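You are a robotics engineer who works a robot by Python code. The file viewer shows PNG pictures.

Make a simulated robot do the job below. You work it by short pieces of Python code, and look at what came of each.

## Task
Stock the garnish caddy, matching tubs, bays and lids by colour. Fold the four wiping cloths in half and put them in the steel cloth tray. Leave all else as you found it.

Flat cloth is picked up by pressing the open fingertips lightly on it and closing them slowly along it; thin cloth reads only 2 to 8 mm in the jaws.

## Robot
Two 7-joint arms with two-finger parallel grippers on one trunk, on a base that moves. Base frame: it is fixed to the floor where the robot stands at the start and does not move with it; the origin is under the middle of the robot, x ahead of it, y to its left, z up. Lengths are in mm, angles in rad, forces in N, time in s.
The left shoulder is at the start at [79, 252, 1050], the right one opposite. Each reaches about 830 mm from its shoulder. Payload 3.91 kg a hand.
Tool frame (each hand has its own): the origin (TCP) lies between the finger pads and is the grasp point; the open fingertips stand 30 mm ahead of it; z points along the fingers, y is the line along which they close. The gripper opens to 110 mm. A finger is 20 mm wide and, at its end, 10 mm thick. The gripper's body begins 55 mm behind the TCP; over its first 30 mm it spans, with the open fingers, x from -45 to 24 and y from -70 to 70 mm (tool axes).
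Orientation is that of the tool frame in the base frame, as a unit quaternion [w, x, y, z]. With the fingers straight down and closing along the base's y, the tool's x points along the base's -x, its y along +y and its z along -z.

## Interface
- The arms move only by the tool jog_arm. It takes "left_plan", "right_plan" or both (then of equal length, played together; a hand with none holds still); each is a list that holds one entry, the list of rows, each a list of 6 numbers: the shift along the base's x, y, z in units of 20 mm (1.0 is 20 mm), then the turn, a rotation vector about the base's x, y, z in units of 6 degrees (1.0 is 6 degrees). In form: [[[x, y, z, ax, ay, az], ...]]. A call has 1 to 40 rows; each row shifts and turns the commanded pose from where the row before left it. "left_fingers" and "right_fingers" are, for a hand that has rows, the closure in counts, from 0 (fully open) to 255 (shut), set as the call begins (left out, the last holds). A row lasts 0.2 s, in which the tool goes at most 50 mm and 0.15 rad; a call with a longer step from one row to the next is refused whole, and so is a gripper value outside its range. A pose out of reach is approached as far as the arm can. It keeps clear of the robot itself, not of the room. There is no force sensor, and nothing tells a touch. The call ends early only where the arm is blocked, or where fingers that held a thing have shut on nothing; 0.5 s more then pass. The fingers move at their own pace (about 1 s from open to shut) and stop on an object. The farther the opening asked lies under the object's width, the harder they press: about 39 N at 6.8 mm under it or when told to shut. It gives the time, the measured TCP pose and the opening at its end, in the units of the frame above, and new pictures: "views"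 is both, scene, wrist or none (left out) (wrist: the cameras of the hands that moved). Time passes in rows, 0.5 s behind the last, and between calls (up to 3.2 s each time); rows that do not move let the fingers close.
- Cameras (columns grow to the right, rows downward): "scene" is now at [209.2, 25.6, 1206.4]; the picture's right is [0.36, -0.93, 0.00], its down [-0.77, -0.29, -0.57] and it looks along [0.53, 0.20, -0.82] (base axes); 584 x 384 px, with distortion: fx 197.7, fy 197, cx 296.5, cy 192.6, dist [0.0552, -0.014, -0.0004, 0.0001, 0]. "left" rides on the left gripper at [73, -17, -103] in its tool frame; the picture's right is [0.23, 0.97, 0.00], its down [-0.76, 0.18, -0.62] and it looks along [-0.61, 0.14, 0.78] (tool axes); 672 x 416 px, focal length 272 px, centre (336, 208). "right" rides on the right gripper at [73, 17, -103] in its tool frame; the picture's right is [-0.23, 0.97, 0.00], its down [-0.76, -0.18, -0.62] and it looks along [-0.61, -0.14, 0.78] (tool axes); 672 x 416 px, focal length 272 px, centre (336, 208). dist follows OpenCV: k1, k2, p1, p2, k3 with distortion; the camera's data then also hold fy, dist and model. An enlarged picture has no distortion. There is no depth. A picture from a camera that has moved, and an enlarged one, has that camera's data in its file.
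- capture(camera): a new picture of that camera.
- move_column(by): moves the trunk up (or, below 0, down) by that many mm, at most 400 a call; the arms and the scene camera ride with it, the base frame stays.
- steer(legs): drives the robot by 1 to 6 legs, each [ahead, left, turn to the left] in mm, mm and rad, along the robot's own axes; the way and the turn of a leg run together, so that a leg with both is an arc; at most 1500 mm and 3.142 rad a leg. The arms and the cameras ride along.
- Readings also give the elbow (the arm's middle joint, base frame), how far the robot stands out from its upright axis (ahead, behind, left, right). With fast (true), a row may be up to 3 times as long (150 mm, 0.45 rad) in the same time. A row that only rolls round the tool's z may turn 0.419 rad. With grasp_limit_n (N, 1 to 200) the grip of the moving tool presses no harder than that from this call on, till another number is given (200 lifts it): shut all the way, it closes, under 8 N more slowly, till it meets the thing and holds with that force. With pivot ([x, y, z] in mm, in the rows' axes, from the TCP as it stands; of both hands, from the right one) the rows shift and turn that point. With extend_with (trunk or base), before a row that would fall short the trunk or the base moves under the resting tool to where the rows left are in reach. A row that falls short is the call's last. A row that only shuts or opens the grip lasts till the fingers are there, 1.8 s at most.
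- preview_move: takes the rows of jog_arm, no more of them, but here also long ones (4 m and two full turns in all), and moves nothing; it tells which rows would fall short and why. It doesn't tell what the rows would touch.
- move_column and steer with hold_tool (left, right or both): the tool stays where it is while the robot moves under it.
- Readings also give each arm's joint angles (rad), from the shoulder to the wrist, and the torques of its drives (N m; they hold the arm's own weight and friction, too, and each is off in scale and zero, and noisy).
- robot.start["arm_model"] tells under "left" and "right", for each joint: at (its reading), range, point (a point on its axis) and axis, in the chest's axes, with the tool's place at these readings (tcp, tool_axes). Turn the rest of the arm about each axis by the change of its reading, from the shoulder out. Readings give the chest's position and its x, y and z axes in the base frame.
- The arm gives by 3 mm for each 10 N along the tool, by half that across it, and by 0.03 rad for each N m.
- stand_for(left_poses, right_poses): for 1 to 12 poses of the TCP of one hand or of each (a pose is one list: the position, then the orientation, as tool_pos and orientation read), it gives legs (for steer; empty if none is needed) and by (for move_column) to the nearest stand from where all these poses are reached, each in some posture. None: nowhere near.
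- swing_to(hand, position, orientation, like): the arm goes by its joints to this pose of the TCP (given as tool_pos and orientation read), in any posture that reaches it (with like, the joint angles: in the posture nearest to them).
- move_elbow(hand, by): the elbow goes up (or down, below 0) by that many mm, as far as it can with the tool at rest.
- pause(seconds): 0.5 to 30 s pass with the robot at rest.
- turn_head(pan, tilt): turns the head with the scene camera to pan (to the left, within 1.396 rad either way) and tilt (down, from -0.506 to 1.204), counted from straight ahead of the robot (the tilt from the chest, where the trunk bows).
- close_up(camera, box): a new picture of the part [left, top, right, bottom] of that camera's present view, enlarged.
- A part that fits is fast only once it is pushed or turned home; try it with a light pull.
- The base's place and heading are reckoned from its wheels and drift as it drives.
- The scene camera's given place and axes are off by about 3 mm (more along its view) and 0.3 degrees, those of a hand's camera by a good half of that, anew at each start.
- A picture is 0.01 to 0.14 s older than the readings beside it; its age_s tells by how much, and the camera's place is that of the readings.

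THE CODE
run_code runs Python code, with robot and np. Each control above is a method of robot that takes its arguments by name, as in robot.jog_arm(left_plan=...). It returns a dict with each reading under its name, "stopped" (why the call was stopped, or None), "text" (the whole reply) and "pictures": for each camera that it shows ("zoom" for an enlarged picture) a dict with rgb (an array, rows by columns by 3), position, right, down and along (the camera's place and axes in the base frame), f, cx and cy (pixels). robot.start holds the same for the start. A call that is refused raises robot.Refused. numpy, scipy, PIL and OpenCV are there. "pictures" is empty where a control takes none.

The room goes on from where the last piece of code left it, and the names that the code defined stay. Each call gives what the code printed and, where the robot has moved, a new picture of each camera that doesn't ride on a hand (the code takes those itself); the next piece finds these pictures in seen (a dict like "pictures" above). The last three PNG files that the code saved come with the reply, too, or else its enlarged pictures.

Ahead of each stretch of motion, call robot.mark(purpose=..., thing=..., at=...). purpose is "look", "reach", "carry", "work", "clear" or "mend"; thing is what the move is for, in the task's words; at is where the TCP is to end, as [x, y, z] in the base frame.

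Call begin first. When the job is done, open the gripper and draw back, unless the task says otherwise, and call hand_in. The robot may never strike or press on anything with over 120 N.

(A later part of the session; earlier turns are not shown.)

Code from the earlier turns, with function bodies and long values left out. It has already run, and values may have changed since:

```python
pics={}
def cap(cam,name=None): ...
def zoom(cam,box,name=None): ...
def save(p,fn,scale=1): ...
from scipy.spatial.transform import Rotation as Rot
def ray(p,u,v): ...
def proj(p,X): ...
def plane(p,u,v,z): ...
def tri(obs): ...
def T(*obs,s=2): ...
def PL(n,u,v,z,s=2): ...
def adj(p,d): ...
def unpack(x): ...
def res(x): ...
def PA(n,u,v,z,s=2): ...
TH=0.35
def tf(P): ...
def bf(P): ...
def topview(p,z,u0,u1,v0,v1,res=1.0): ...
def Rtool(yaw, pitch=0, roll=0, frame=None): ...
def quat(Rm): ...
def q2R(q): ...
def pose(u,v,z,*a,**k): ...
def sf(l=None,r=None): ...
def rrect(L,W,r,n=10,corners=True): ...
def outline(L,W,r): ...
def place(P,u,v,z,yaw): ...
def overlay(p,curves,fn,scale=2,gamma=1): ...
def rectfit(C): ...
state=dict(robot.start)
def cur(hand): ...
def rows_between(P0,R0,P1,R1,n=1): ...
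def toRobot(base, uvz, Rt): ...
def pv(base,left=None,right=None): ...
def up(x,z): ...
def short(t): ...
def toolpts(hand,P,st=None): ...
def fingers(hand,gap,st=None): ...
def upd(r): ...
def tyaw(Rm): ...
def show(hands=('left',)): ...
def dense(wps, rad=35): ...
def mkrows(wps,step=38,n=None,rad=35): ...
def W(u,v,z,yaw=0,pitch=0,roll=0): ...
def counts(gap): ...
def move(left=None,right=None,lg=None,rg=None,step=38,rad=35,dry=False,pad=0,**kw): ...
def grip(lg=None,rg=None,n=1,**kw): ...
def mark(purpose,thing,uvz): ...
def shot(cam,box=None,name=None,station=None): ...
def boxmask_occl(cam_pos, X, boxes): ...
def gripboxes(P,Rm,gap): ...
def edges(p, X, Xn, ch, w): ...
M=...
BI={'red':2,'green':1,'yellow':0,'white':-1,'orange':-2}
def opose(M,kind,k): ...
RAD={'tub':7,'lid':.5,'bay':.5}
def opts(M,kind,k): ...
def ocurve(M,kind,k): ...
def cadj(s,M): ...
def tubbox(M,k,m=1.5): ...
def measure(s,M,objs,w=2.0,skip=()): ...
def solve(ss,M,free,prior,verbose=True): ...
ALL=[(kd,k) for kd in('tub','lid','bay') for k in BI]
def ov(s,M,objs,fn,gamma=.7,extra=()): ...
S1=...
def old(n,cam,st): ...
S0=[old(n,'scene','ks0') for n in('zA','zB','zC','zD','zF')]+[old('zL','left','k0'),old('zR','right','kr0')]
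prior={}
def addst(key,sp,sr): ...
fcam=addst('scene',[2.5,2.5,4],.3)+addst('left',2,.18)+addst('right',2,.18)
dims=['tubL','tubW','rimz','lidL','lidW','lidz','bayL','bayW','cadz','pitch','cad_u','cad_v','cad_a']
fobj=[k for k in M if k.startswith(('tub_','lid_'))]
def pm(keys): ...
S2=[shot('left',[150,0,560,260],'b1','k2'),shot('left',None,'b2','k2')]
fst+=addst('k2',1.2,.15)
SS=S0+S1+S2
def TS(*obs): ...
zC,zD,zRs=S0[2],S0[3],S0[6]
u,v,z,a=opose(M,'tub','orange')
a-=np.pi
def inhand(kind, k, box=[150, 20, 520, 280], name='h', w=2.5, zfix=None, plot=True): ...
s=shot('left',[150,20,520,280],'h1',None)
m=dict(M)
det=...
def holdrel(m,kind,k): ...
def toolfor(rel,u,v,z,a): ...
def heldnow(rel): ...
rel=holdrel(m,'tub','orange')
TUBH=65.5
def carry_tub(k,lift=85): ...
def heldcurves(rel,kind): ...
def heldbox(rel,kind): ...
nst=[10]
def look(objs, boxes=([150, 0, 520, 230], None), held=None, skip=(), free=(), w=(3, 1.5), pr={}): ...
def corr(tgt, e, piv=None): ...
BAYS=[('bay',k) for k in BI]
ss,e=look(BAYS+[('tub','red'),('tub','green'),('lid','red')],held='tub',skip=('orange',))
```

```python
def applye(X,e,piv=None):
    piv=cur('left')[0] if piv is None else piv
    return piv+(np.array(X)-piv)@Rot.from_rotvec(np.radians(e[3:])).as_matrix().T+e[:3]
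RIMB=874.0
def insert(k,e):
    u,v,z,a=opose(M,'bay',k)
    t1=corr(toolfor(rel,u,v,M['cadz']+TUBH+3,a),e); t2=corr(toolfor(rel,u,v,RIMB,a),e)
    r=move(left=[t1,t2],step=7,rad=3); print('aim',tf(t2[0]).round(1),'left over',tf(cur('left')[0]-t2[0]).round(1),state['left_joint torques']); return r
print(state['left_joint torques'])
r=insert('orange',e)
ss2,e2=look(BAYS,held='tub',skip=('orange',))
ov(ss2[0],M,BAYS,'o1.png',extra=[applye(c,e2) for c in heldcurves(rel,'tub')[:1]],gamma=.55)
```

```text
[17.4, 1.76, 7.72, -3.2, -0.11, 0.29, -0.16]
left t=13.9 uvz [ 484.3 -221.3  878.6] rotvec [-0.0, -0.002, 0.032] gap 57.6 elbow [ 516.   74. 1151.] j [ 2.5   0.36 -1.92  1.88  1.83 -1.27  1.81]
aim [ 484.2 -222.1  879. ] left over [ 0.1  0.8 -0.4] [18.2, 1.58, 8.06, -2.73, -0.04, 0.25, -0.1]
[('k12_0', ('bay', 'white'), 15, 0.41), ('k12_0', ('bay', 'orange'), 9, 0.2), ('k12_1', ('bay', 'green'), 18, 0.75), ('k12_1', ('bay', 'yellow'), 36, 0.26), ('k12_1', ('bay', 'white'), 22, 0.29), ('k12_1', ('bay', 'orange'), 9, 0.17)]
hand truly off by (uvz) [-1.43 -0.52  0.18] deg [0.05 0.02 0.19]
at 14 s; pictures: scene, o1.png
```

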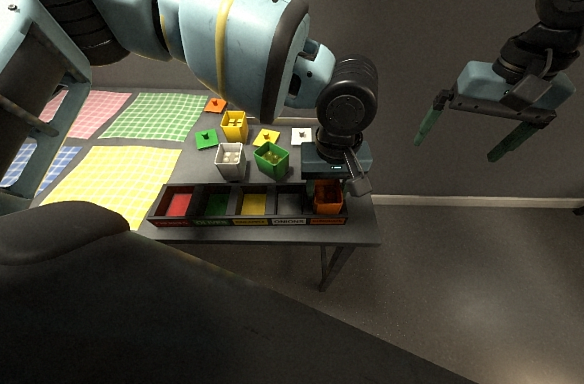

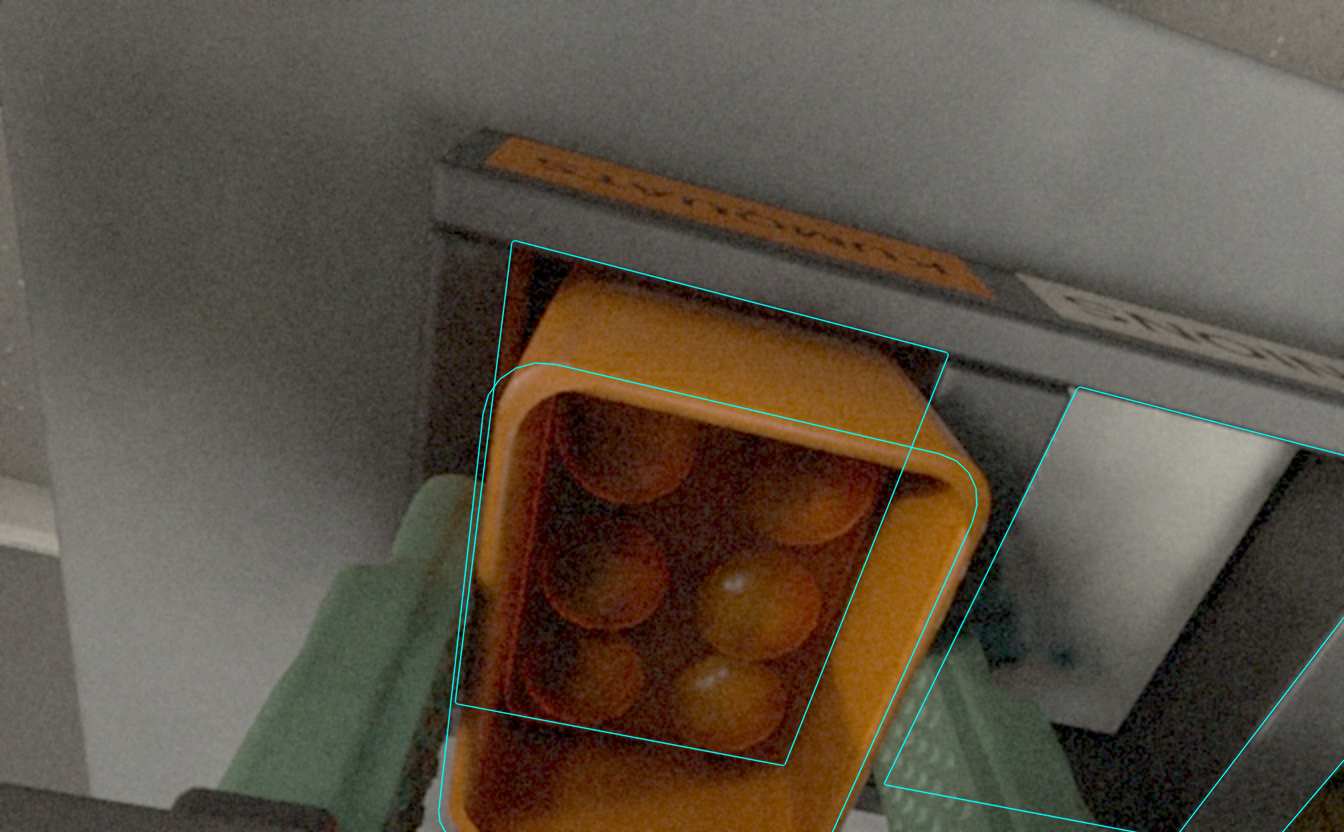

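```python
def settub(k):
    u,v,z,a=opose(M,'bay',k); M['tub_%s_u'%k],M['tub_%s_v'%k],M['tub_%s_z'%k],M['tub_%s_a'%k]=u,v,RIMB,a
def release(thing,gap=70):
    P,Rm=cur('left'); mark('clear',thing,tf(P)+[0,0,45]); return grip(lg=gap)
def reach_tub(k,gap=74):
    u,v,z,a=opose(M,'tub',k); P,Rm=cur('left'); mark('reach',k+' tub',[u,v,z+4]); t=W(u,v,z+46,a); zt=max(P[2]+52,925)
    return move(left=[(np.r_[P[:2],zt],Rm),(np.r_[t[0][:2],zt],t[1]),t],rad=16)
release('orange tub',72); settub('orange')
s=shot('left',[150,20,520,280],'h2',ss2[0]['st']); m=dict(M)
for w in(2.5,1.5):
    measure(s,m,[('tub','orange')],w); det=solve([s],m,['tub_orange_'+c for c in'uvza'],{'tub_orange_z':(RIMB,2)})
print(det,np.round(opose(m,'tub','orange'),3)); ov(s,m,[('tub','orange')],'o2.png',gamma=.55)
r=reach_tub('green')
ss,e=look(ALL,boxes=([150,0,560,260],None))
ov(ss[0],M,ALL,'o1.png')
```

```text
left t=14.5 uvz [ 484.2 -221.5  878.6] rotvec [0.01, -0.002, 0.032] gap 71.6 elbow [ 515.   73. 1151.] j [ 2.5   0.36 -1.92  1.88  1.83 -1.28  1.81]
[('h2', ('tub', 'orange'), 27, 0.08)] [ 481.5  -220.92  873.23    0.03]
left t=17.2 uvz [598.3 -93.5 910.1] rotvec [-0.004, -0.001, 0.93] gap 71.6 elbow [ 497.  193. 1159.] j [ 2.61  0.71 -2.04  1.8   1.88 -1.34  2.26]
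[('k13_0', ('tub', 'green'), 24, 0.38), ('k13_0', ('lid', 'yellow'), 7, 0.05), ('k13_0', ('lid', 'white'), 15, 0.1), ('k13_0', ('bay', 'red'), 7, 0.36), ('k13_0', ('bay', 'green'), 23, 0.11), ('k13_0', ('bay', 'yellow'), 23, 0.11), ('k13_0', ('bay', 'white'), 11, 0.35), ('k13_1', ('tub', 'green'), 24, 0.22), ('k13_1', ('lid', 'yellow'), 7, 0.07), ('k13_1', ('lid', 'white'), 36, 0.3), ('k13_1', ('bay', 'red'), 18, 0.16), ('k13_1', ('bay', 'green'), 36, 0.09), ('k13_1', ('bay', 'yellow'), 36, 0.16), ('k13_1', ('bay', 'white'), 11, 0.32)]
hand truly off by (uvz) [-0.33 -1.22  0.11] deg [-0.12  0.26  0.  ]
at 17 s; pictures: scene, o2.png, o1.png
```

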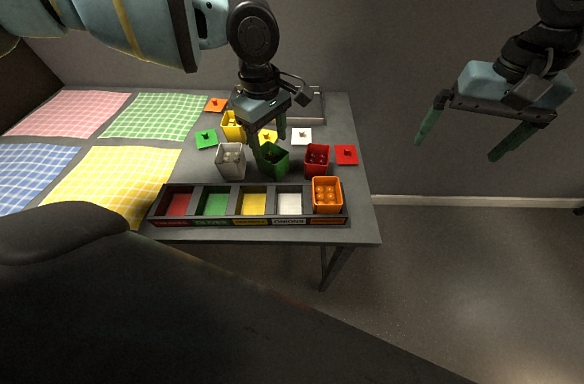

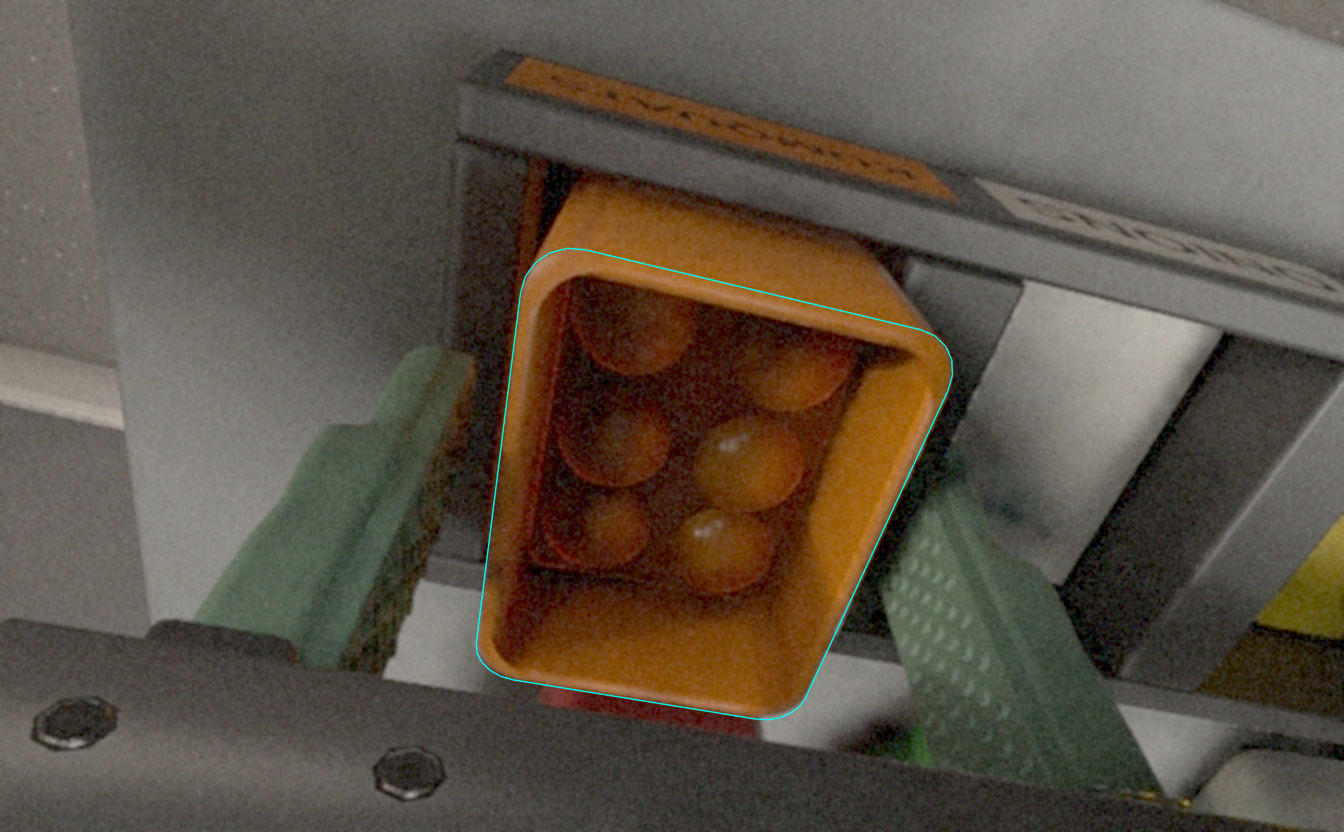

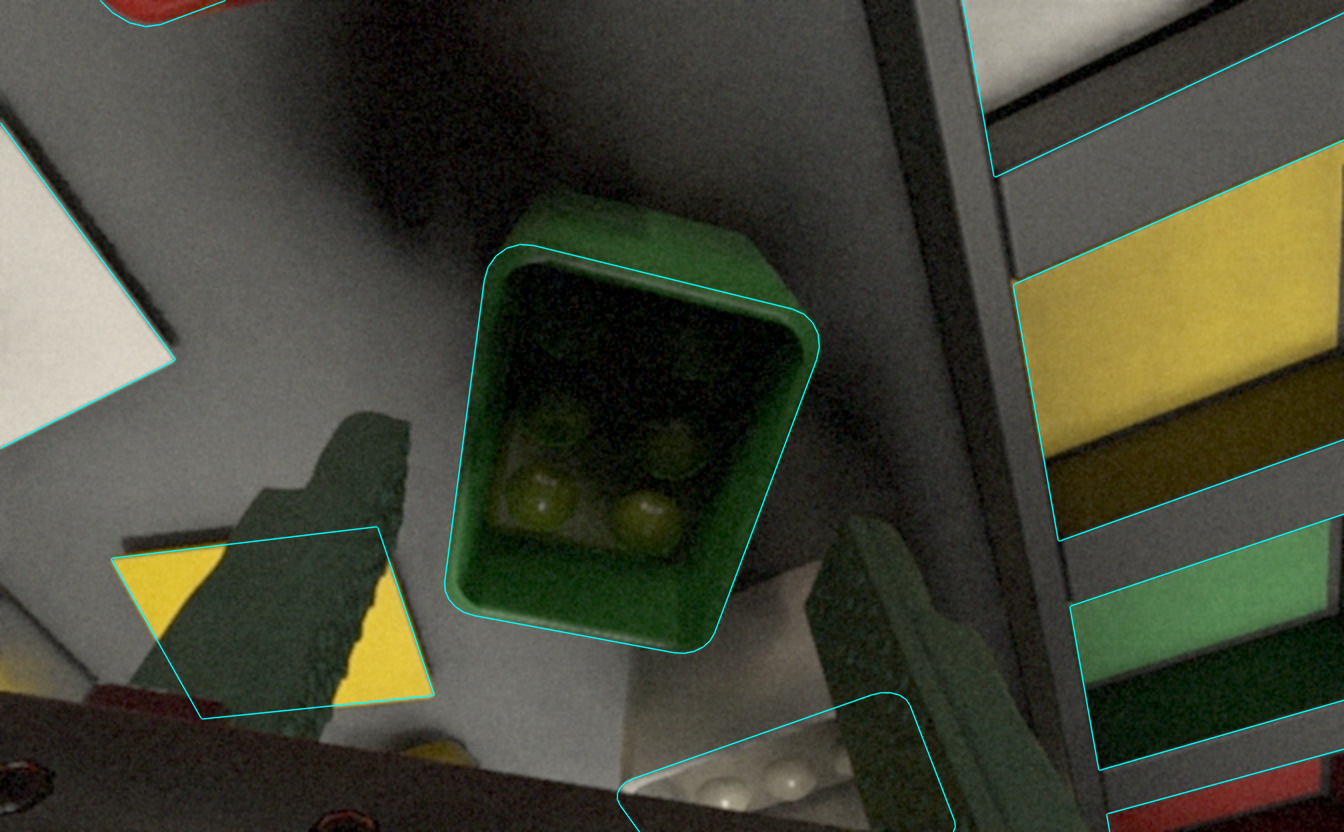

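```python
allL=[S0[5],S1[0],S1[1],S2[0],S2[1],ss2[0],ss2[1],s,ss[0],ss[1]]
A=[]
for q in allL:
    p=q['p']; C=np.stack([p['right'],p['down'],p['along']],1); A.append(q['R'].T@C)
Am=Rot.from_matrix(A).mean().as_matrix()
for q,a_ in zip(allL,A): print(q['name'],(q['R'].T@(q['p']['position']-q['P'])).round(1),(Rot.from_matrix(a_@Am.T).as_rotvec()*1000).round(1))
print(np.array2string(Am,precision=4))
for i in range(3):
    r_=robot.capture(camera='left'); print(r_['pictures']['left']['position'],np.array2string(r_['pictures']['left']['along'],precision=4),r_.get('left_tool_pos'),r_.get('left_orientation'))
print(state['left_tool_pos'],state['left_orientation'])
```

```text
zL [  73.5  -16.6 -103.6] [-0.7 -1.3  0.9]
a1 [  73.6  -16.4 -103.4] [ 1.  -0.9  0.4]
a2 [  73.6  -16.4 -103.4] [ 1.  -0.9  0.4]
b1 [  72.9  -17.7 -103.7] [ 1.6  0.8 -0.7]
b2 [  72.9  -17.7 -103.7] [ 1.6  0.8 -0.7]
k12_0 [  73.2  -16.6 -103.4] [-1.5  0.2  0.4]
k12_1 [  73.2  -16.6 -103.4] [-1.5  0.2  0.4]
h2 [  73.3  -16.4 -103.6] [-0.3  0.1  0.1]
k13_0 [  72.1  -16.1 -103.7] [-0.6  0.6 -0.7]
k13_1 [  72.1  -16.1 -103.7] [-0.6  0.6 -0.7]
[[ 0.227  -0.7619 -0.6066]
 [ 0.9739  0.1773  0.1417]
 [-0.0005 -0.6229  0.7823]]
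[ 588.4   43.8 1013.9] [ 0.0404  0.6199 -0.7836] None None
[ 588.4   43.8 1013.9] [ 0.0404  0.6199 -0.7836] None None
[ 588.4   43.8 1013.9] [ 0.0404  0.6199 -0.7836] None None
[594.1, 117.3, 910.1] [0.001, -0.597, 0.802, -0.002]
at 17 s; pictures: none, as the robot has not moved
```

```python
CAMP=np.array([73.1,-16.7,-103.6])
def reading(hand): return np.array(state[hand+'_tool_pos'],float), q2R(state[hand+'_orientation'])
est={h_:reading(h_) for h_ in('left','right')}
def cur(hand): return est[hand][0].copy(),est[hand][1].copy()
def fuse(hand,pred,g=.4):
    P,Rm=reading(hand); dP=P-pred[0]; w=Rot.from_matrix(Rm@pred[1].T).as_rotvec()
    if g>0 and (np.linalg.norm(dP)>4 or np.linalg.norm(w)>.03): print('large deviation',hand,tf(dP),w); g=1
    est[hand]=(pred[0]+g*dP,Rot.from_rotvec(g*w).as_matrix()@pred[1])
def show(hands=('left',)):
    for hd in hands:
        P,Rm=reading(hd); print(hd,'t=%.1f'%state['clock'],'uvz',tf(P).round(1),'rotvec',tyaw(Rm).round(3).tolist(),'gap',state[hd+'_finger_gap'],'elbow',tf(state[hd+'_elbow']).round(),'tq',state[hd+'_joint torques'][:6])
def move(left=None,right=None,lg=None,rg=None,step=38,rad=35,dry=False,pad=0,g=.4,**kw):
    plans={}
    for hd,w in(('left',left),('right',right)):
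        if w: plans[hd]=[cur(hd)]+list(w)
    n=max(len(mkrows(w,step,rad=rad)) for w in plans.values())
    args={hd+'_plan':[mkrows(w,n=n,rad=rad)+[[0.]*6]*pad] for hd,w in plans.items()}
    t=robot.preview_move(**args)['text']
    if dry: print('PREVIEW',n,t); return None
    if 'every row' not in t or 'fall short' in t: raise RuntimeError('preview: '+t)
    if lg is not None: args['left_fingers']=counts(lg)
    if rg is not None: args['right_fingers']=counts(rg)
    r=upd(robot.jog_arm(**args,**kw)); show(plans.keys())
    for hd,w in plans.items(): fuse(hd,w[-1],1 if r.get('stopped') else g)
    if r.get('stopped'): raise RuntimeError(r['text'])
    return r
def shot(cam,box=None,name=None,station=None):
    p=zoom(cam,box) if box is not None else cap(cam)
    s={'p':p,'cam':cam,'st':station,'name':name,'meas':None}
    if cam=='left':
        s['R']=Rot.from_matrix(np.stack([p['right'],p['down'],p['along']],1)@Am.T).as_matrix(); s['P']=p['position']-s['R']@CAMP
    elif cam=='right': s['P'],s['R']=reading(cam)
    if cam!='scene': s['gap']=state[cam+'_finger_gap']
    if name: pics[name]=p
    return s
def fitobj(ss,kind,k,u,v,z,a,sz=.6,ws=(2.5,1.5),skip=()):
    m=dict(M); b='%s_%s_'%(kind,k); m.update({b+'u':u,b+'v':v,b+'z':z,b+'a':a}); s2=[dict(s,boxes=[]) for s in ss]
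    for w in ws:
        for s in s2: measure(s,m,[(kind,k)],w,skip)
        det=solve(s2,m,[b+c for c in'uvza'],{b+'z':(z,sz),b+'u':(u,3),b+'v':(v,3),b+'a':(a,.05)})
    print(det); return np.array(opose(m,kind,k)),m
def camtool(s,e): return s['P']+e[:3],Rot.from_rotvec(np.radians(e[3:])).as_matrix()@s['R']
def grasp_tub(k,e):
    u,v,z,a=opose(M,'tub',k); t=W(u,v,z+4,a); t=(t[0]-e[:3],t[1])
    move(left=[t],step=22); grip(lg=0,grasp_limit_n=15)
REL0=(np.array([0,.4,4.]),np.diag([-1.,1,-1]))
def hover_tub(k):
    ss,e=look([o for o in ALL if o!=('tub',k)],boxes=([150,0,540,270],None),held='tub',skip=(k,))
    P,Rm=camtool(ss[0],e); c=tf(P+Rm@rel[0]); hp,m=fitobj(ss[:1],'tub',k,*c,tyaw(Rm)[2],sz=1)
    b=np.array(opose(M,'bay',k)); d=b-hp; print('held',hp.round(3),'in tool',(Rm.T@(bf(hp[:3])-P)).round(2),'to go',d.round(3))
    ov(ss[0],m,BAYS+[('tub',k)],'o1.png',gamma=.55); return hp,d
def insert(k,hp,d):
    P,Rm=cur('left'); R1=Rot.from_euler('z',d[3]).as_matrix()@Rm
    move(left=[(P+bf([d[0],d[1],-6]),R1),(P+bf([d[0],d[1],RIMB-.3-hp[2]]),R1)],step=8,rad=3)
M['tub_orange_u'],M['tub_orange_v']=481.8,-221.8
rel=REL0
grasp_tub('green',e)
r=carry_tub('green')
hp,d=hover_tub('green')
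```

```text
left t=18.5 uvz [598.8 -92.2 867.5] rotvec [-0.004, 0.001, 0.937] gap 71.6 elbow [ 503.  189. 1144.] tq [17.83, -0.01, 7.76, -2.71, -0.11, 0.29]
left t=19.8 uvz [599.2 -92.3 867.4] rotvec [-0.004, 0.001, 0.937] gap 56.2 elbow [ 503.  189. 1143.] tq [17.41, -0.67, 7.7, -2.86, 0.02, 0.15]
left t=23.0 uvz [474.6  23.1 916.8] rotvec [0.001, 0.006, 0.034] gap 56.2 elbow [ 429.  328. 1100.] tq [11.51, -1.33, 7.0, -2.64, -0.03, 0.3]
[('k14_0', ('bay', 'red'), 19, 0.27), ('k14_0', ('bay', 'green'), 9, 0.44), ('k14_0', ('bay', 'yellow'), 29, 0.17), ('k14_0', ('bay', 'white'), 5, 0.19), ('k14_1', ('bay', 'red'), 18, 0.31), ('k14_1', ('bay', 'green'), 9, 0.17), ('k14_1', ('bay', 'yellow'), 29, 0.21), ('k14_1', ('bay', 'white'), 24, 0.14)]
hand truly off by (uvz) [0.36 0.52 0.42] deg [-0.02  0.08 -0.23]
[('k14_0', ('tub', 'green'), 13, 0.13)]
held [474.28  24.86 912.75   0.02] in tool [0.53 0.84 4.48] to go [  0.62  -1.63 -74.62   0.01]
at 23 s; pictures: scene, o1.png
```

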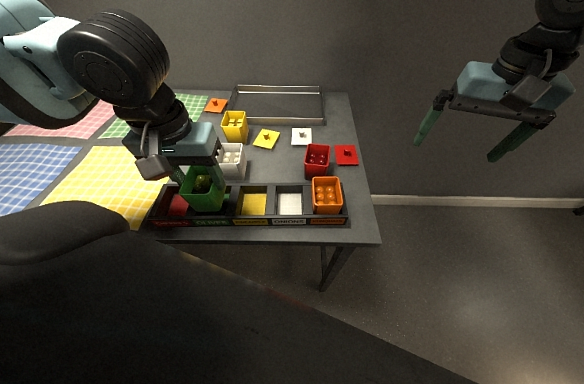

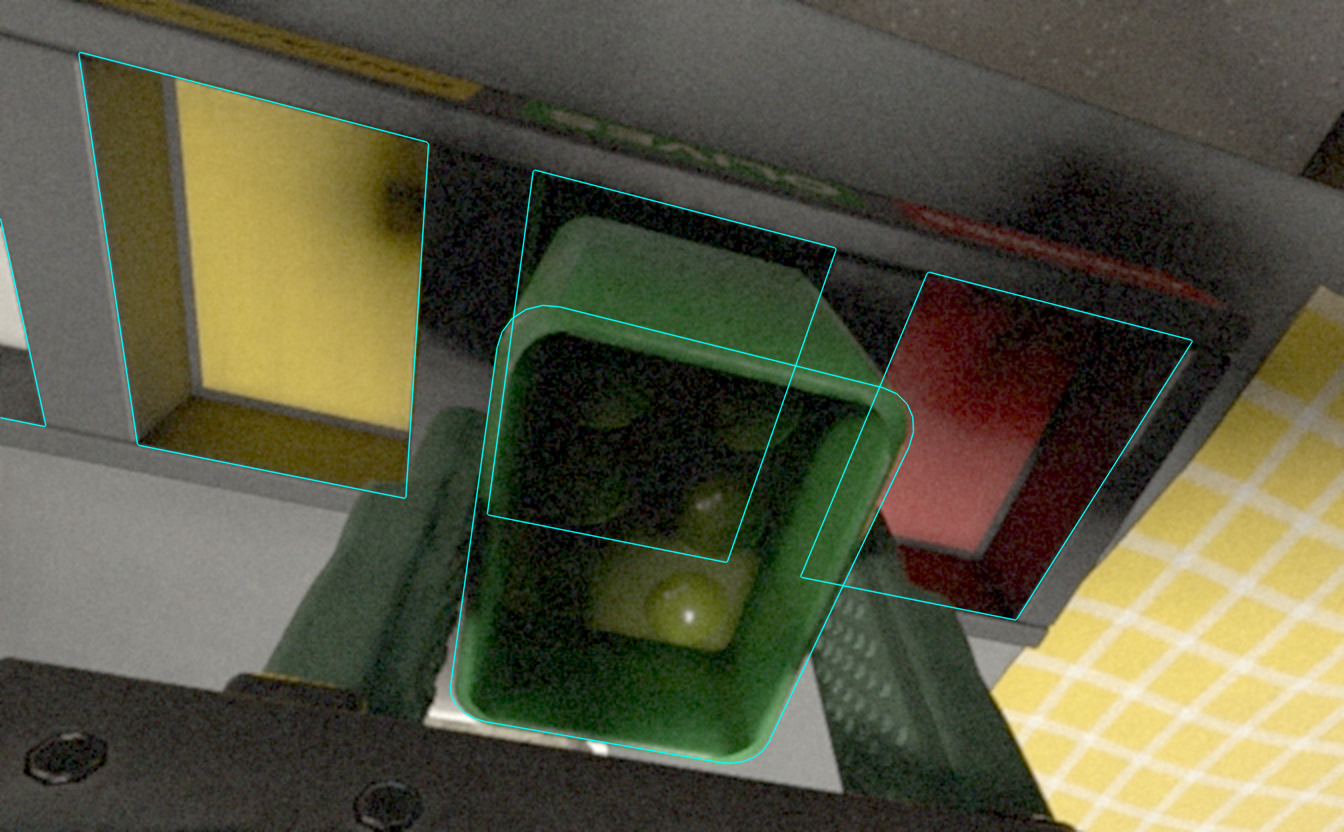

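```python
d[1]=-1.4
insert('green',hp,d)
def check_tub(k):
    settub(k)
    ss,e=look([o for o in ALL if o!=('tub',k)],boxes=([150,0,540,270],None))
    hp,m=fitobj(ss[:1],'tub',k,*opose(M,'tub',k),sz=2); print('tub',hp.round(3),'bay',np.round(opose(M,'bay',k),3))
    ov(ss[0],m,BAYS+[('tub',k)],'o2.png',gamma=.55); return hp
hp=check_tub('green')
```

```text
left t=24.7 uvz [475.6  21.6 877.5] rotvec [0.001, 0.006, 0.042] gap 56.2 elbow [ 434.  326. 1086.] tq [11.36, -0.86, 7.13, -1.64, -0.01, 0.26]
[('k15_0', ('bay', 'red'), 20, 0.22), ('k15_0', ('bay', 'green'), 9, 0.48), ('k15_0', ('bay', 'yellow'), 22, 0.15), ('k15_1', ('bay', 'red'), 19, 0.18), ('k15_1', ('bay', 'green'), 9, 0.34), ('k15_1', ('bay', 'yellow'), 28, 0.12), ('k15_1', ('bay', 'white'), 17, 0.02)]
hand truly off by (uvz) [0.48 0.33 0.48] deg [ 0.02 -0.01 -0.08]
[('k15_0', ('tub', 'green'), 11, 0.13)]
tub [475.56  23.02 872.84   0.02] bay [474.9   23.22 838.12   0.03]
at 25 s; pictures: scene, o2.png
```

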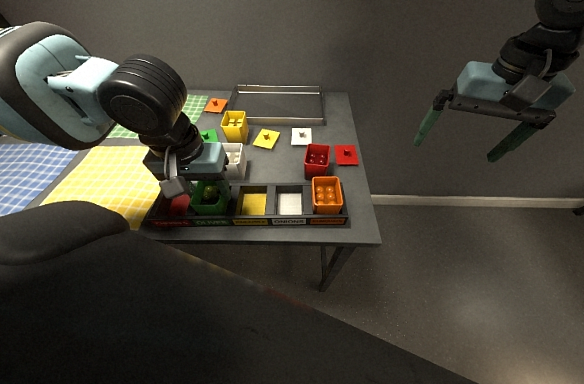

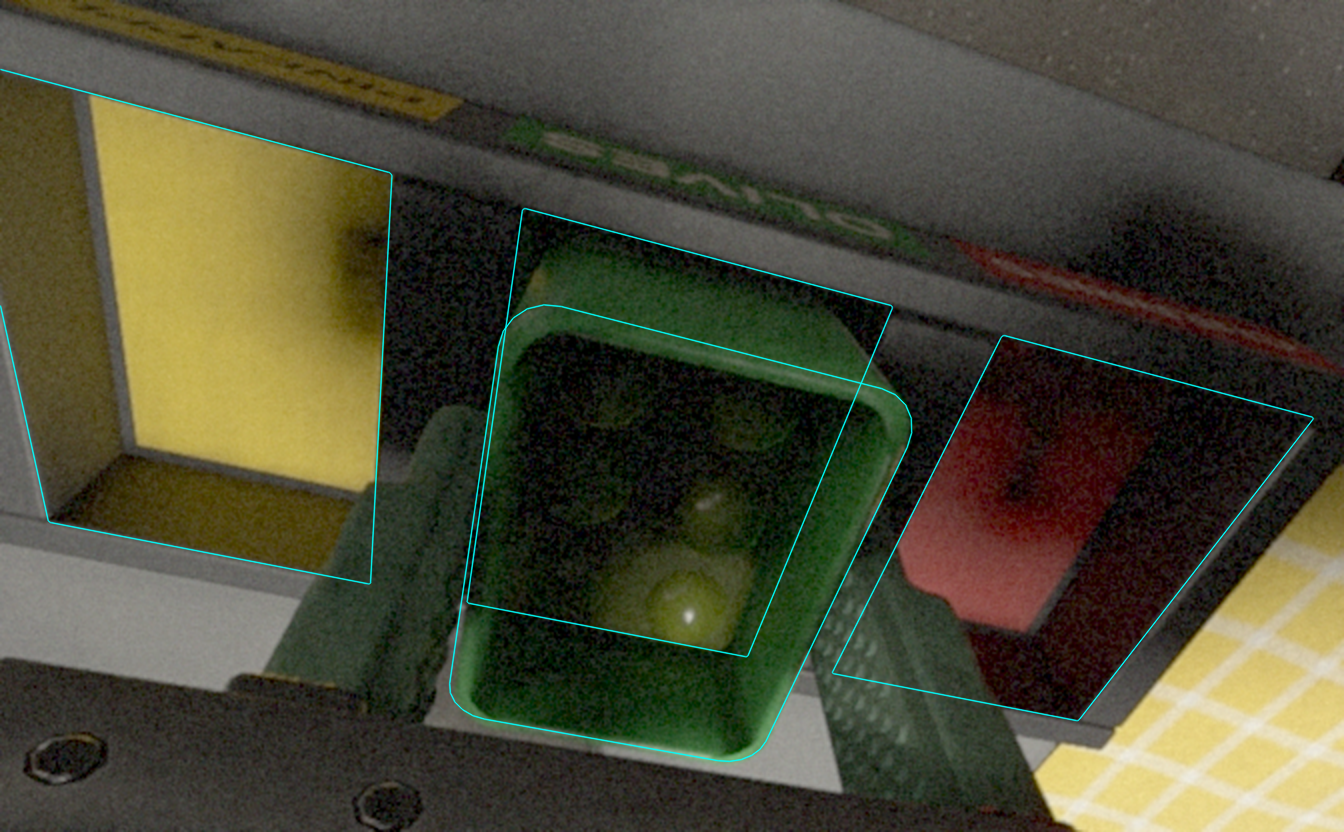

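```python
release('green tub',70)
r=reach_tub('white')
ss,e=look(ALL,boxes=([150,0,560,260],None))
ov(ss[0],M,ALL,'o2.png')
assert np.abs(e[:2]).max()<3
grasp_tub('white',e)
r=carry_tub('white',lift=70)
hp,d=hover_tub('white')
```

```text
left t=25.3 uvz [475.8  21.7 878.2] rotvec [0.003, 0.004, 0.042] gap 69.8 elbow [ 433.  326. 1086.] tq [10.27, -1.34, 6.71, -1.52, -0.09, 0.28]
left t=27.1 uvz [594.5   9.3 909.3] rotvec [0.002, -0.002, 0.061] gap 69.8 elbow [ 464.  288. 1103.] tq [14.34, -1.09, 8.02, -2.22, -0.16, 0.31]
[('k16_0', ('tub', 'white'), 31, 0.11), ('k16_0', ('lid', 'green'), 5, 0.33), ('k16_0', ('bay', 'red'), 7, 0.99), ('k16_1', ('tub', 'white'), 27, 0.19), ('k16_1', ('lid', 'green'), 5, 0.07), ('k16_1', ('lid', 'white'), 15, 0.28), ('k16_1', ('bay', 'red'), 12, 0.59)]
hand truly off by (uvz) [ 0.13 -0.26  0.13] deg [-0.06 -0.06 -0.07]
left t=28.3 uvz [593.8   9.  867.6] rotvec [0.004, -0.001, 0.059] gap 69.8 elbow [ 466.  288. 1086.] tq [15.24, -0.32, 8.06, -1.34, -0.13, 0.26]
left t=29.5 uvz [593.9   9.  867.8] rotvec [0.004, -0.001, 0.059] gap 58.0 elbow [ 466.  288. 1086.] tq [14.73, -0.98, 8.03, -1.37, -0.01, 0.11]
left t=32.0 uvz [ 480.  -141.4  917.9] rotvec [-0.004, 0.001, 0.026] gap 57.6 elbow [ 512.  165. 1139.] tq [15.83, 1.24, 7.89, -2.15, -0.11, 0.32]
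[('k17_0', ('tub', 'green'), 7, 0.52), ('k17_0', ('tub', 'orange'), 29, 0.16), ('k17_0', ('bay', 'green'), 7, 0.9), ('k17_0', ('bay', 'yellow'), 19, 0.56), ('k17_0', ('bay', 'white'), 9, 0.35), ('k17_0', ('bay', 'orange'), 9, 0.29), ('k17_1', ('tub', 'green'), 25, 0.41), ('k17_1', ('tub', 'orange'), 29, 0.19), ('k17_1', ('bay', 'red'), 14, 0.44), ('k17_1', ('bay', 'green'), 17, 0.26), ('k17_1', ('bay', 'yellow'), 18, 0.67), ('k17_1', ('bay', 'white'), 9, 0.18), ('k17_1', ('bay', 'orange'), 9, 0.56)]
hand truly off by (uvz) [-1.03 -0.18  2.23] deg [-0.22  0.17  0.01]
[('k17_0', ('tub', 'white'), 13, 0.08)]
held [ 479.   -140.81  916.48    0.03] in tool [-0.14  0.69  3.65] to go [  0.75  -0.23 -78.35  -0.  ]
at 32 s; pictures: scene, o2.png, o1.png
```

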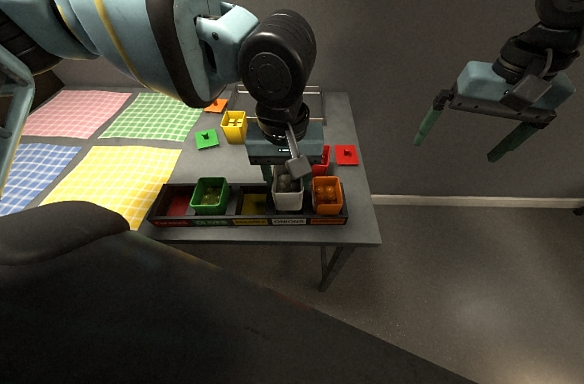

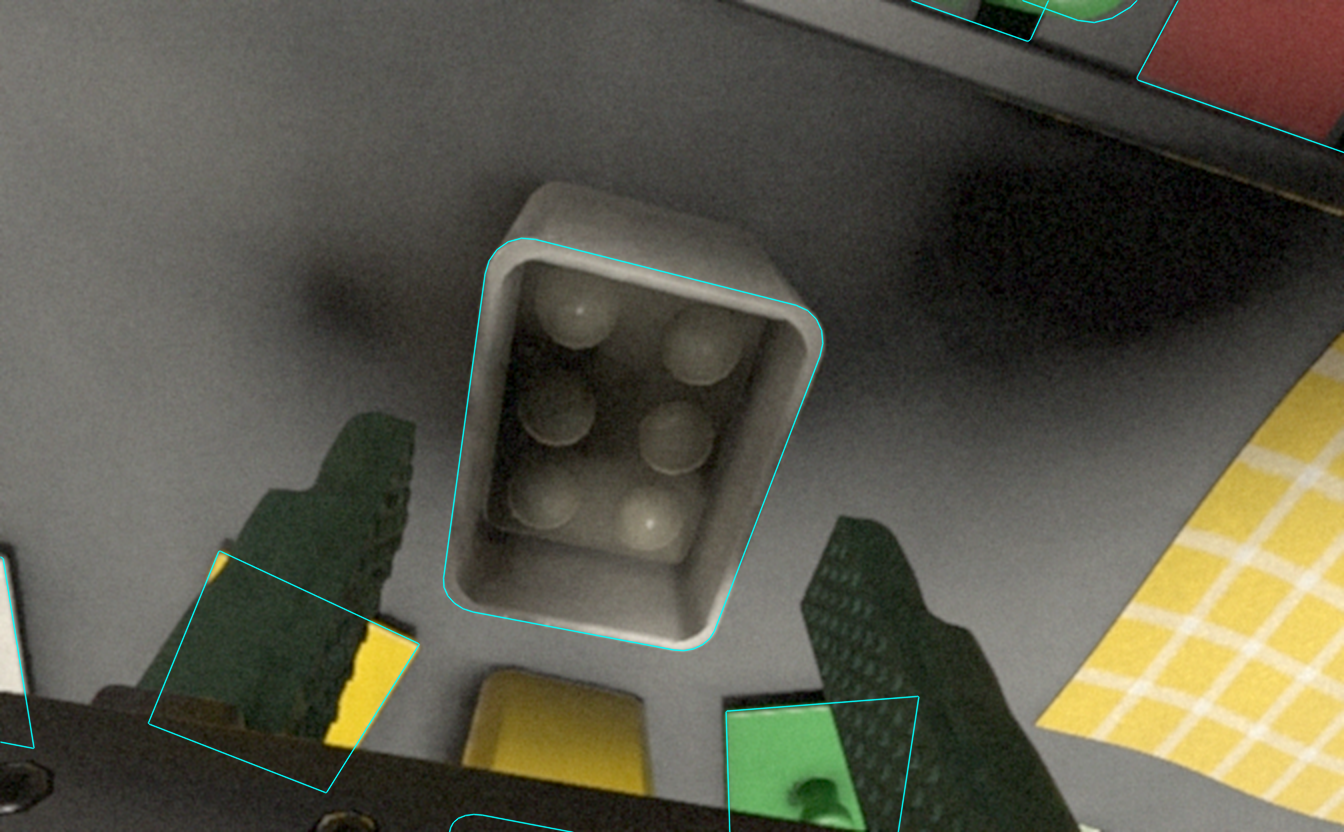

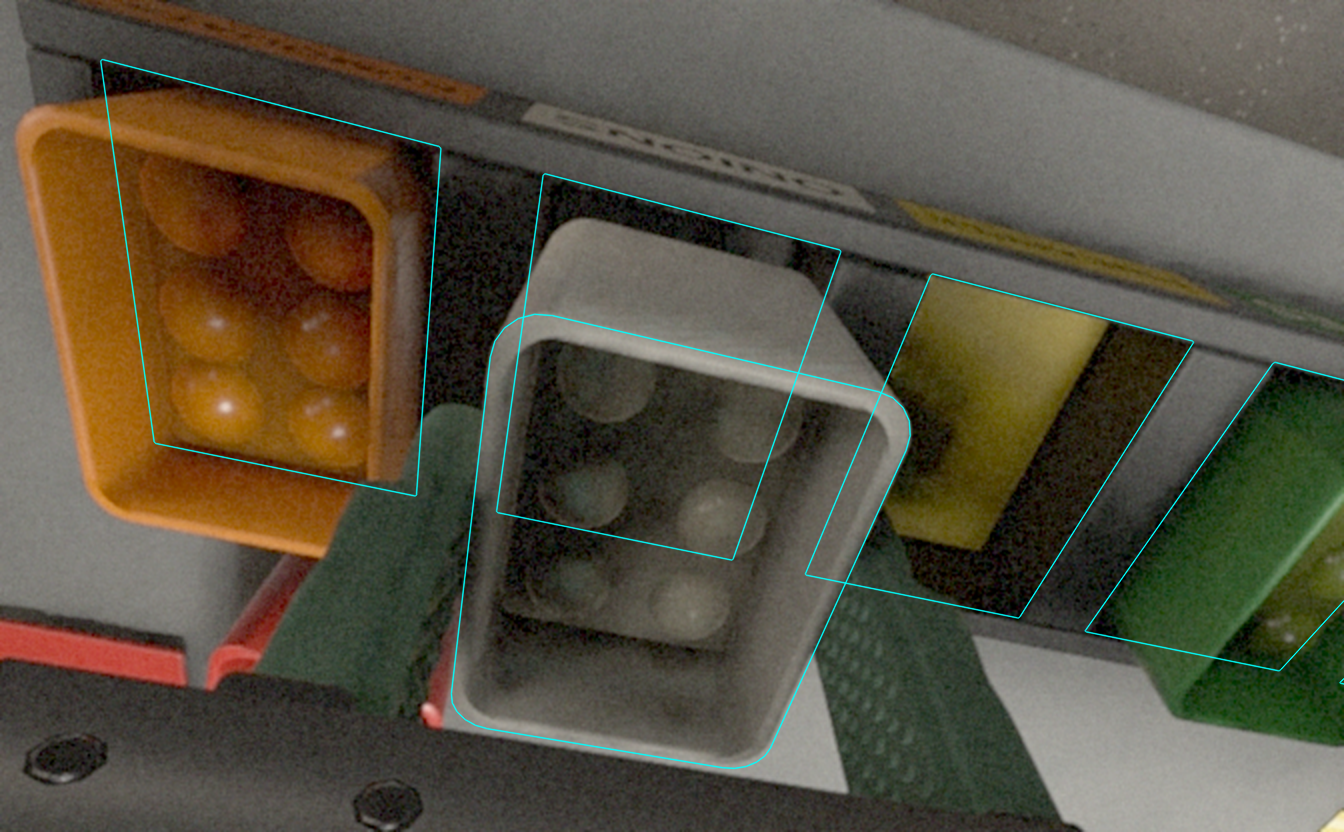

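```python
INBAY=['orange','green']
def hover_tub(k):
    fr=['tub_%s_%s'%(j,c) for j in INBAY for c in'uvza']; pr={f:(M[f],{'u':1,'v':1,'z':1.5,'a':.02}[f[-1]]) for f in fr}
    ss,e=look([o for o in ALL if o!=('tub',k)],boxes=([150,0,540,270],None),held='tub',skip=(k,),free=fr,pr=pr,w=(3,1.5,1.2)); pm(fr)
    P,Rm=camtool(ss[0],e); c=tf(P+Rm@rel[0]); hp,m=fitobj(ss[:1],'tub',k,*c,tyaw(Rm)[2],sz=1)
    b=np.array(opose(M,'bay',k)); d=b-hp; print('held',hp.round(3),'in tool',(Rm.T@(bf(hp[:3])-P)).round(2),'to go',d.round(3))
    ov(ss[0],m,BAYS+[('tub',k)]+[('tub',j) for j in INBAY],'o1.png',gamma=.55); return hp,d
hp,d=hover_tub('white')
```

```text
[('k18_0', ('tub', 'green'), 8, 0.14), ('k18_0', ('tub', 'orange'), 29, 0.17), ('k18_0', ('bay', 'yellow'), 19, 0.43), ('k18_0', ('bay', 'white'), 9, 0.31), ('k18_0', ('bay', 'orange'), 9, 0.18), ('k18_1', ('tub', 'green'), 23, 0.26), ('k18_1', ('tub', 'orange'), 29, 0.22), ('k18_1', ('bay', 'red'), 13, 0.49), ('k18_1', ('bay', 'green'), 8, 0.28), ('k18_1', ('bay', 'yellow'), 17, 0.25), ('k18_1', ('bay', 'white'), 9, 0.21), ('k18_1', ('bay', 'orange'), 9, 0.6)]
hand truly off by (uvz) [-0.97 -0.38  1.04] deg [-0.09  0.07  0.07]
{'tub_orange_u': 482.03, 'tub_orange_v': -221.87, 'tub_orange_z': 872.68, 'tub_orange_a': 0.038, 'tub_green_u': 474.6, 'tub_green_v': 22.09, 'tub_green_z': 873.58, 'tub_green_a': 0.035}
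[('k18_0', ('tub', 'white'), 14, 0.11)]
held [ 479.13 -141.16  915.22    0.03] in tool [-0.21  0.52  3.72] to go [  0.61   0.12 -77.09   0.  ]
at 32 s; pictures: o1.png
```

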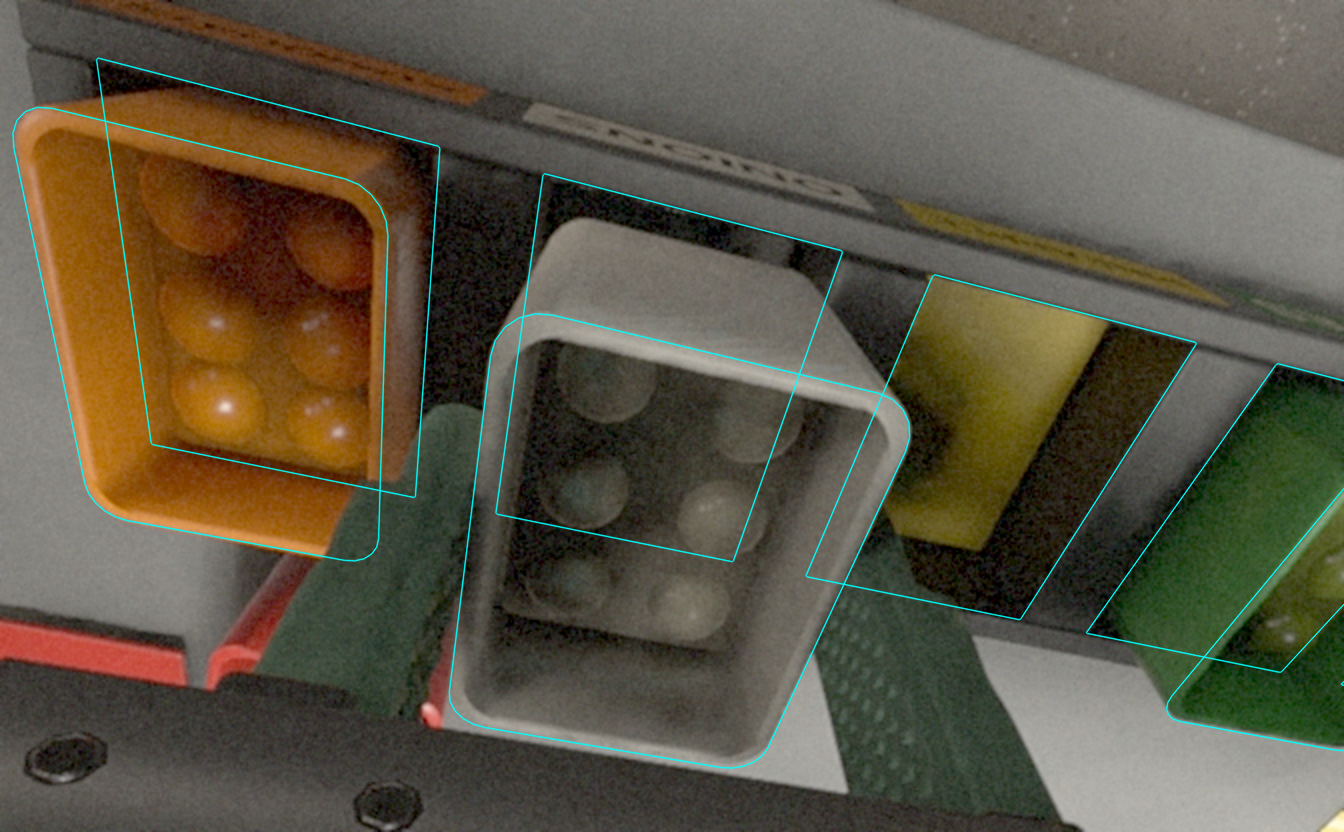

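```python
RIMB=873.4
insert('white',hp,d)
hp=check_tub('white')
```

```text
left t=33.7 uvz [ 479.9 -141.7  876.5] rotvec [-0.002, 0.0, 0.026] gap 58.0 elbow [ 518.  161. 1117.] tq [16.11, 0.56, 6.68, -2.44, -0.21, 0.11]
[('k19_0', ('tub', 'orange'), 9, 0.1), ('k19_0', ('bay', 'yellow'), 22, 0.4), ('k19_0', ('bay', 'white'), 9, 0.23), ('k19_0', ('bay', 'orange'), 9, 0.16), ('k19_1', ('tub', 'green'), 12, 0.21), ('k19_1', ('tub', 'orange'), 21, 0.15), ('k19_1', ('bay', 'green'), 7, 0.14), ('k19_1', ('bay', 'yellow'), 20, 0.32), ('k19_1', ('bay', 'white'), 9, 0.25), ('k19_1', ('bay', 'orange'), 9, 0.82)]
hand truly off by (uvz) [-0.8  -0.61  1.95] deg [-0.2  -0.03  0.11]
[('k19_0', ('tub', 'white'), 14, 0.06)]
tub [ 479.47 -141.45  874.38    0.03] bay [ 479.74 -141.04  838.12    0.03]
at 34 s; pictures: scene, o2.png
```

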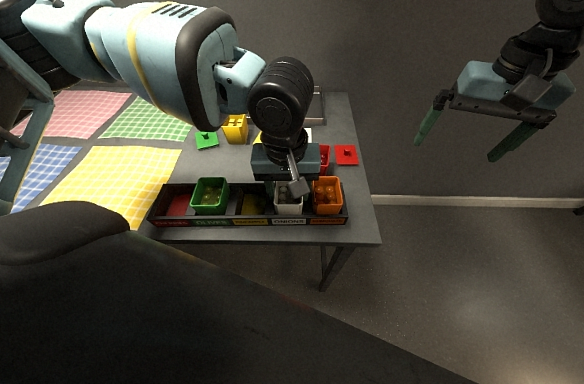

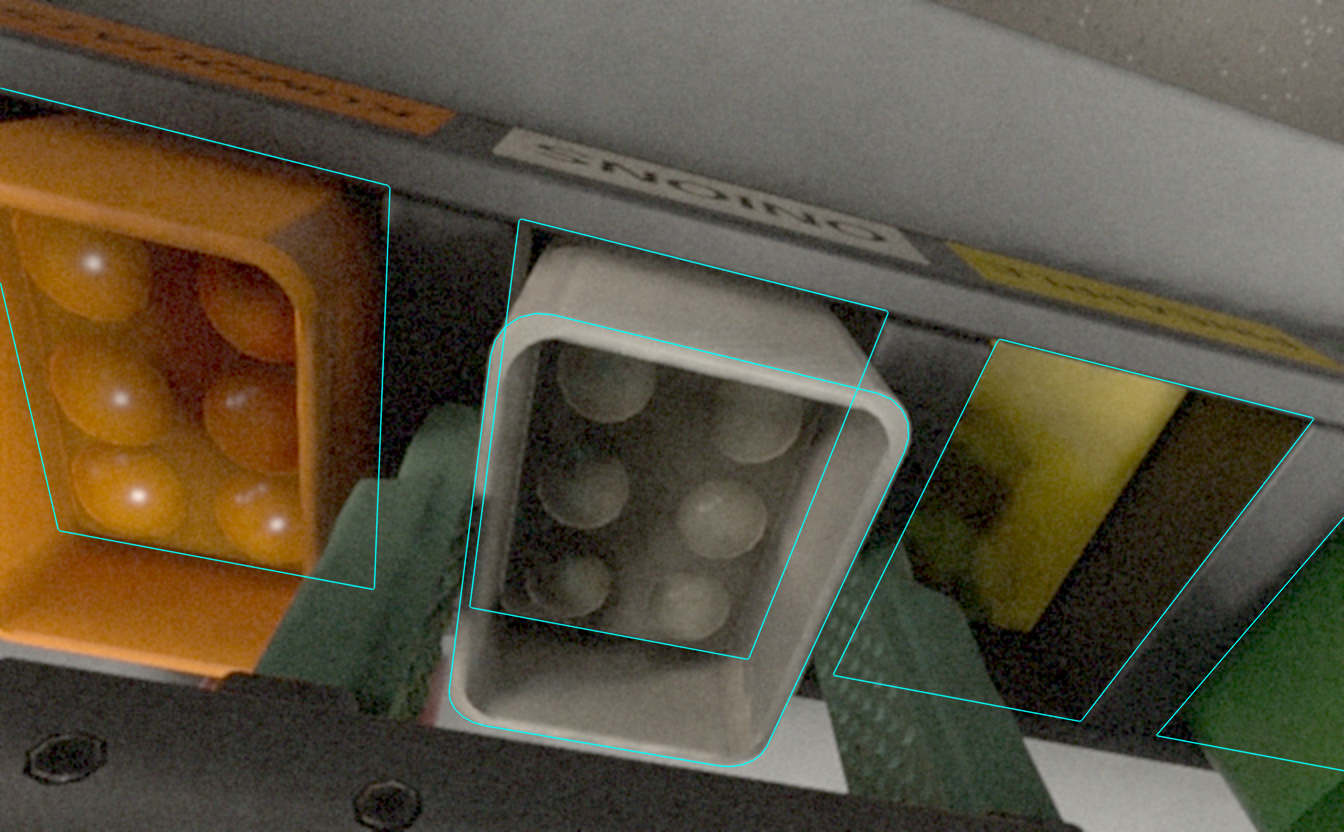

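```python
def grasp_tub(k,e):
    u,v,z,a=opose(M,'tub',k); t=W(u,v,z+4,a); t=(t[0]-e[:3],t[1])
    move(left=[t],step=22,lg=72); grip(lg=0,grasp_limit_n=15)
release('white tub',66); INBAY.append('white')
r=reach_tub('red')
ss,e=look(ALL,boxes=([150,0,560,260],None))
ov(ss[0],M,ALL,'o2.png')
assert np.abs(e[:2]).max()<3
grasp_tub('red',e)
r=carry_tub('red',lift=92)
hp,d=hover_tub('red')
```

```text
left t=34.2 uvz [ 480.6 -141.9  874.9] rotvec [-0.0, -0.002, 0.032] gap 65.9 elbow [ 518.  160. 1116.] tq [16.04, 1.31, 7.87, -2.37, 0.03, 0.14]
left t=36.1 uvz [ 596.4 -206.2  909. ] rotvec [-0.002, 0.002, -0.142] gap 65.9 elbow [ 525.   94. 1119.] tq [20.78, 1.87, 8.48, -2.08, 0.03, 0.28]
[('k20_0', ('tub', 'red'), 36, 0.2), ('k20_0', ('lid', 'red'), 12, 0.08), ('k20_0', ('lid', 'yellow'), 12, 0.02), ('k20_0', ('lid', 'white'), 12, 0.14), ('k20_1', ('tub', 'red'), 35, 0.15), ('k20_1', ('tub', 'yellow'), 5, 0.99), ('k20_1', ('lid', 'red'), 12, 0.06), ('k20_1', ('lid', 'green'), 18, 0.17), ('k20_1', ('lid', 'yellow'), 12, 0.01), ('k20_1', ('lid', 'white'), 12, 0.16)]
hand truly off by (uvz) [-1.29 -1.33 -0.52] deg [-0.15  0.23 -0.1 ]
left t=37.2 uvz [ 596.4 -205.4  867.7] rotvec [-0.002, 0.002, -0.144] gap 71.6 elbow [ 528.   93. 1097.] tq [20.48, 1.78, 8.15, -2.01, -0.06, 0.23]
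left t=38.4 uvz [ 596.4 -205.5  867.8] rotvec [-0.002, 0.002, -0.144] gap 58.0 elbow [ 528.   93. 1097.] tq [20.26, 0.89, 8.23, -2.08, -0.05, 0.14]
left t=42.1 uvz [472.1 106.  917.1] rotvec [0.004, -0.001, 0.03] gap 57.6 elbow [ 355.  387. 1064.] tq [7.3, -2.89, 6.46, -2.14, -0.13, 0.31]
[('k21_0', ('tub', 'green'), 25, 0.08), ('k21_0', ('bay', 'red'), 6, 0.86), ('k21_0', ('bay', 'green'), 13, 0.12), ('k21_1', ('tub', 'green'), 29, 0.1), ('k21_1', ('bay', 'red'), 9, 0.45), ('k21_1', ('bay', 'green'), 12, 0.1), ('k21_1', ('bay', 'yellow'), 15, 0.08)]
hand truly off by (uvz) [1.09 0.52 0.26] deg [-0.02  0.04 -0.12]
{'tub_orange_u': 482.03, 'tub_orange_v': -221.87, 'tub_orange_z': 872.68, 'tub_orange_a': 0.038, 'tub_green_u': 475.5, 'tub_green_v': 21.8, 'tub_green_z': 871.7, 'tub_green_a': 0.037, 'tub_white_u': 479.74, 'tub_white_v': -141.04, 'tub_white_z': 873.4, 'tub_white_a': 0.029}
[('k21_0', ('tub', 'red'), 13, 0.15)]
held [473.58 107.4  913.44   0.03] in tool [-0.44  0.65  3.9 ] to go [ -1.1   -2.05 -75.32   0.  ]
at 42 s; pictures: scene, o2.png, o1.png
```

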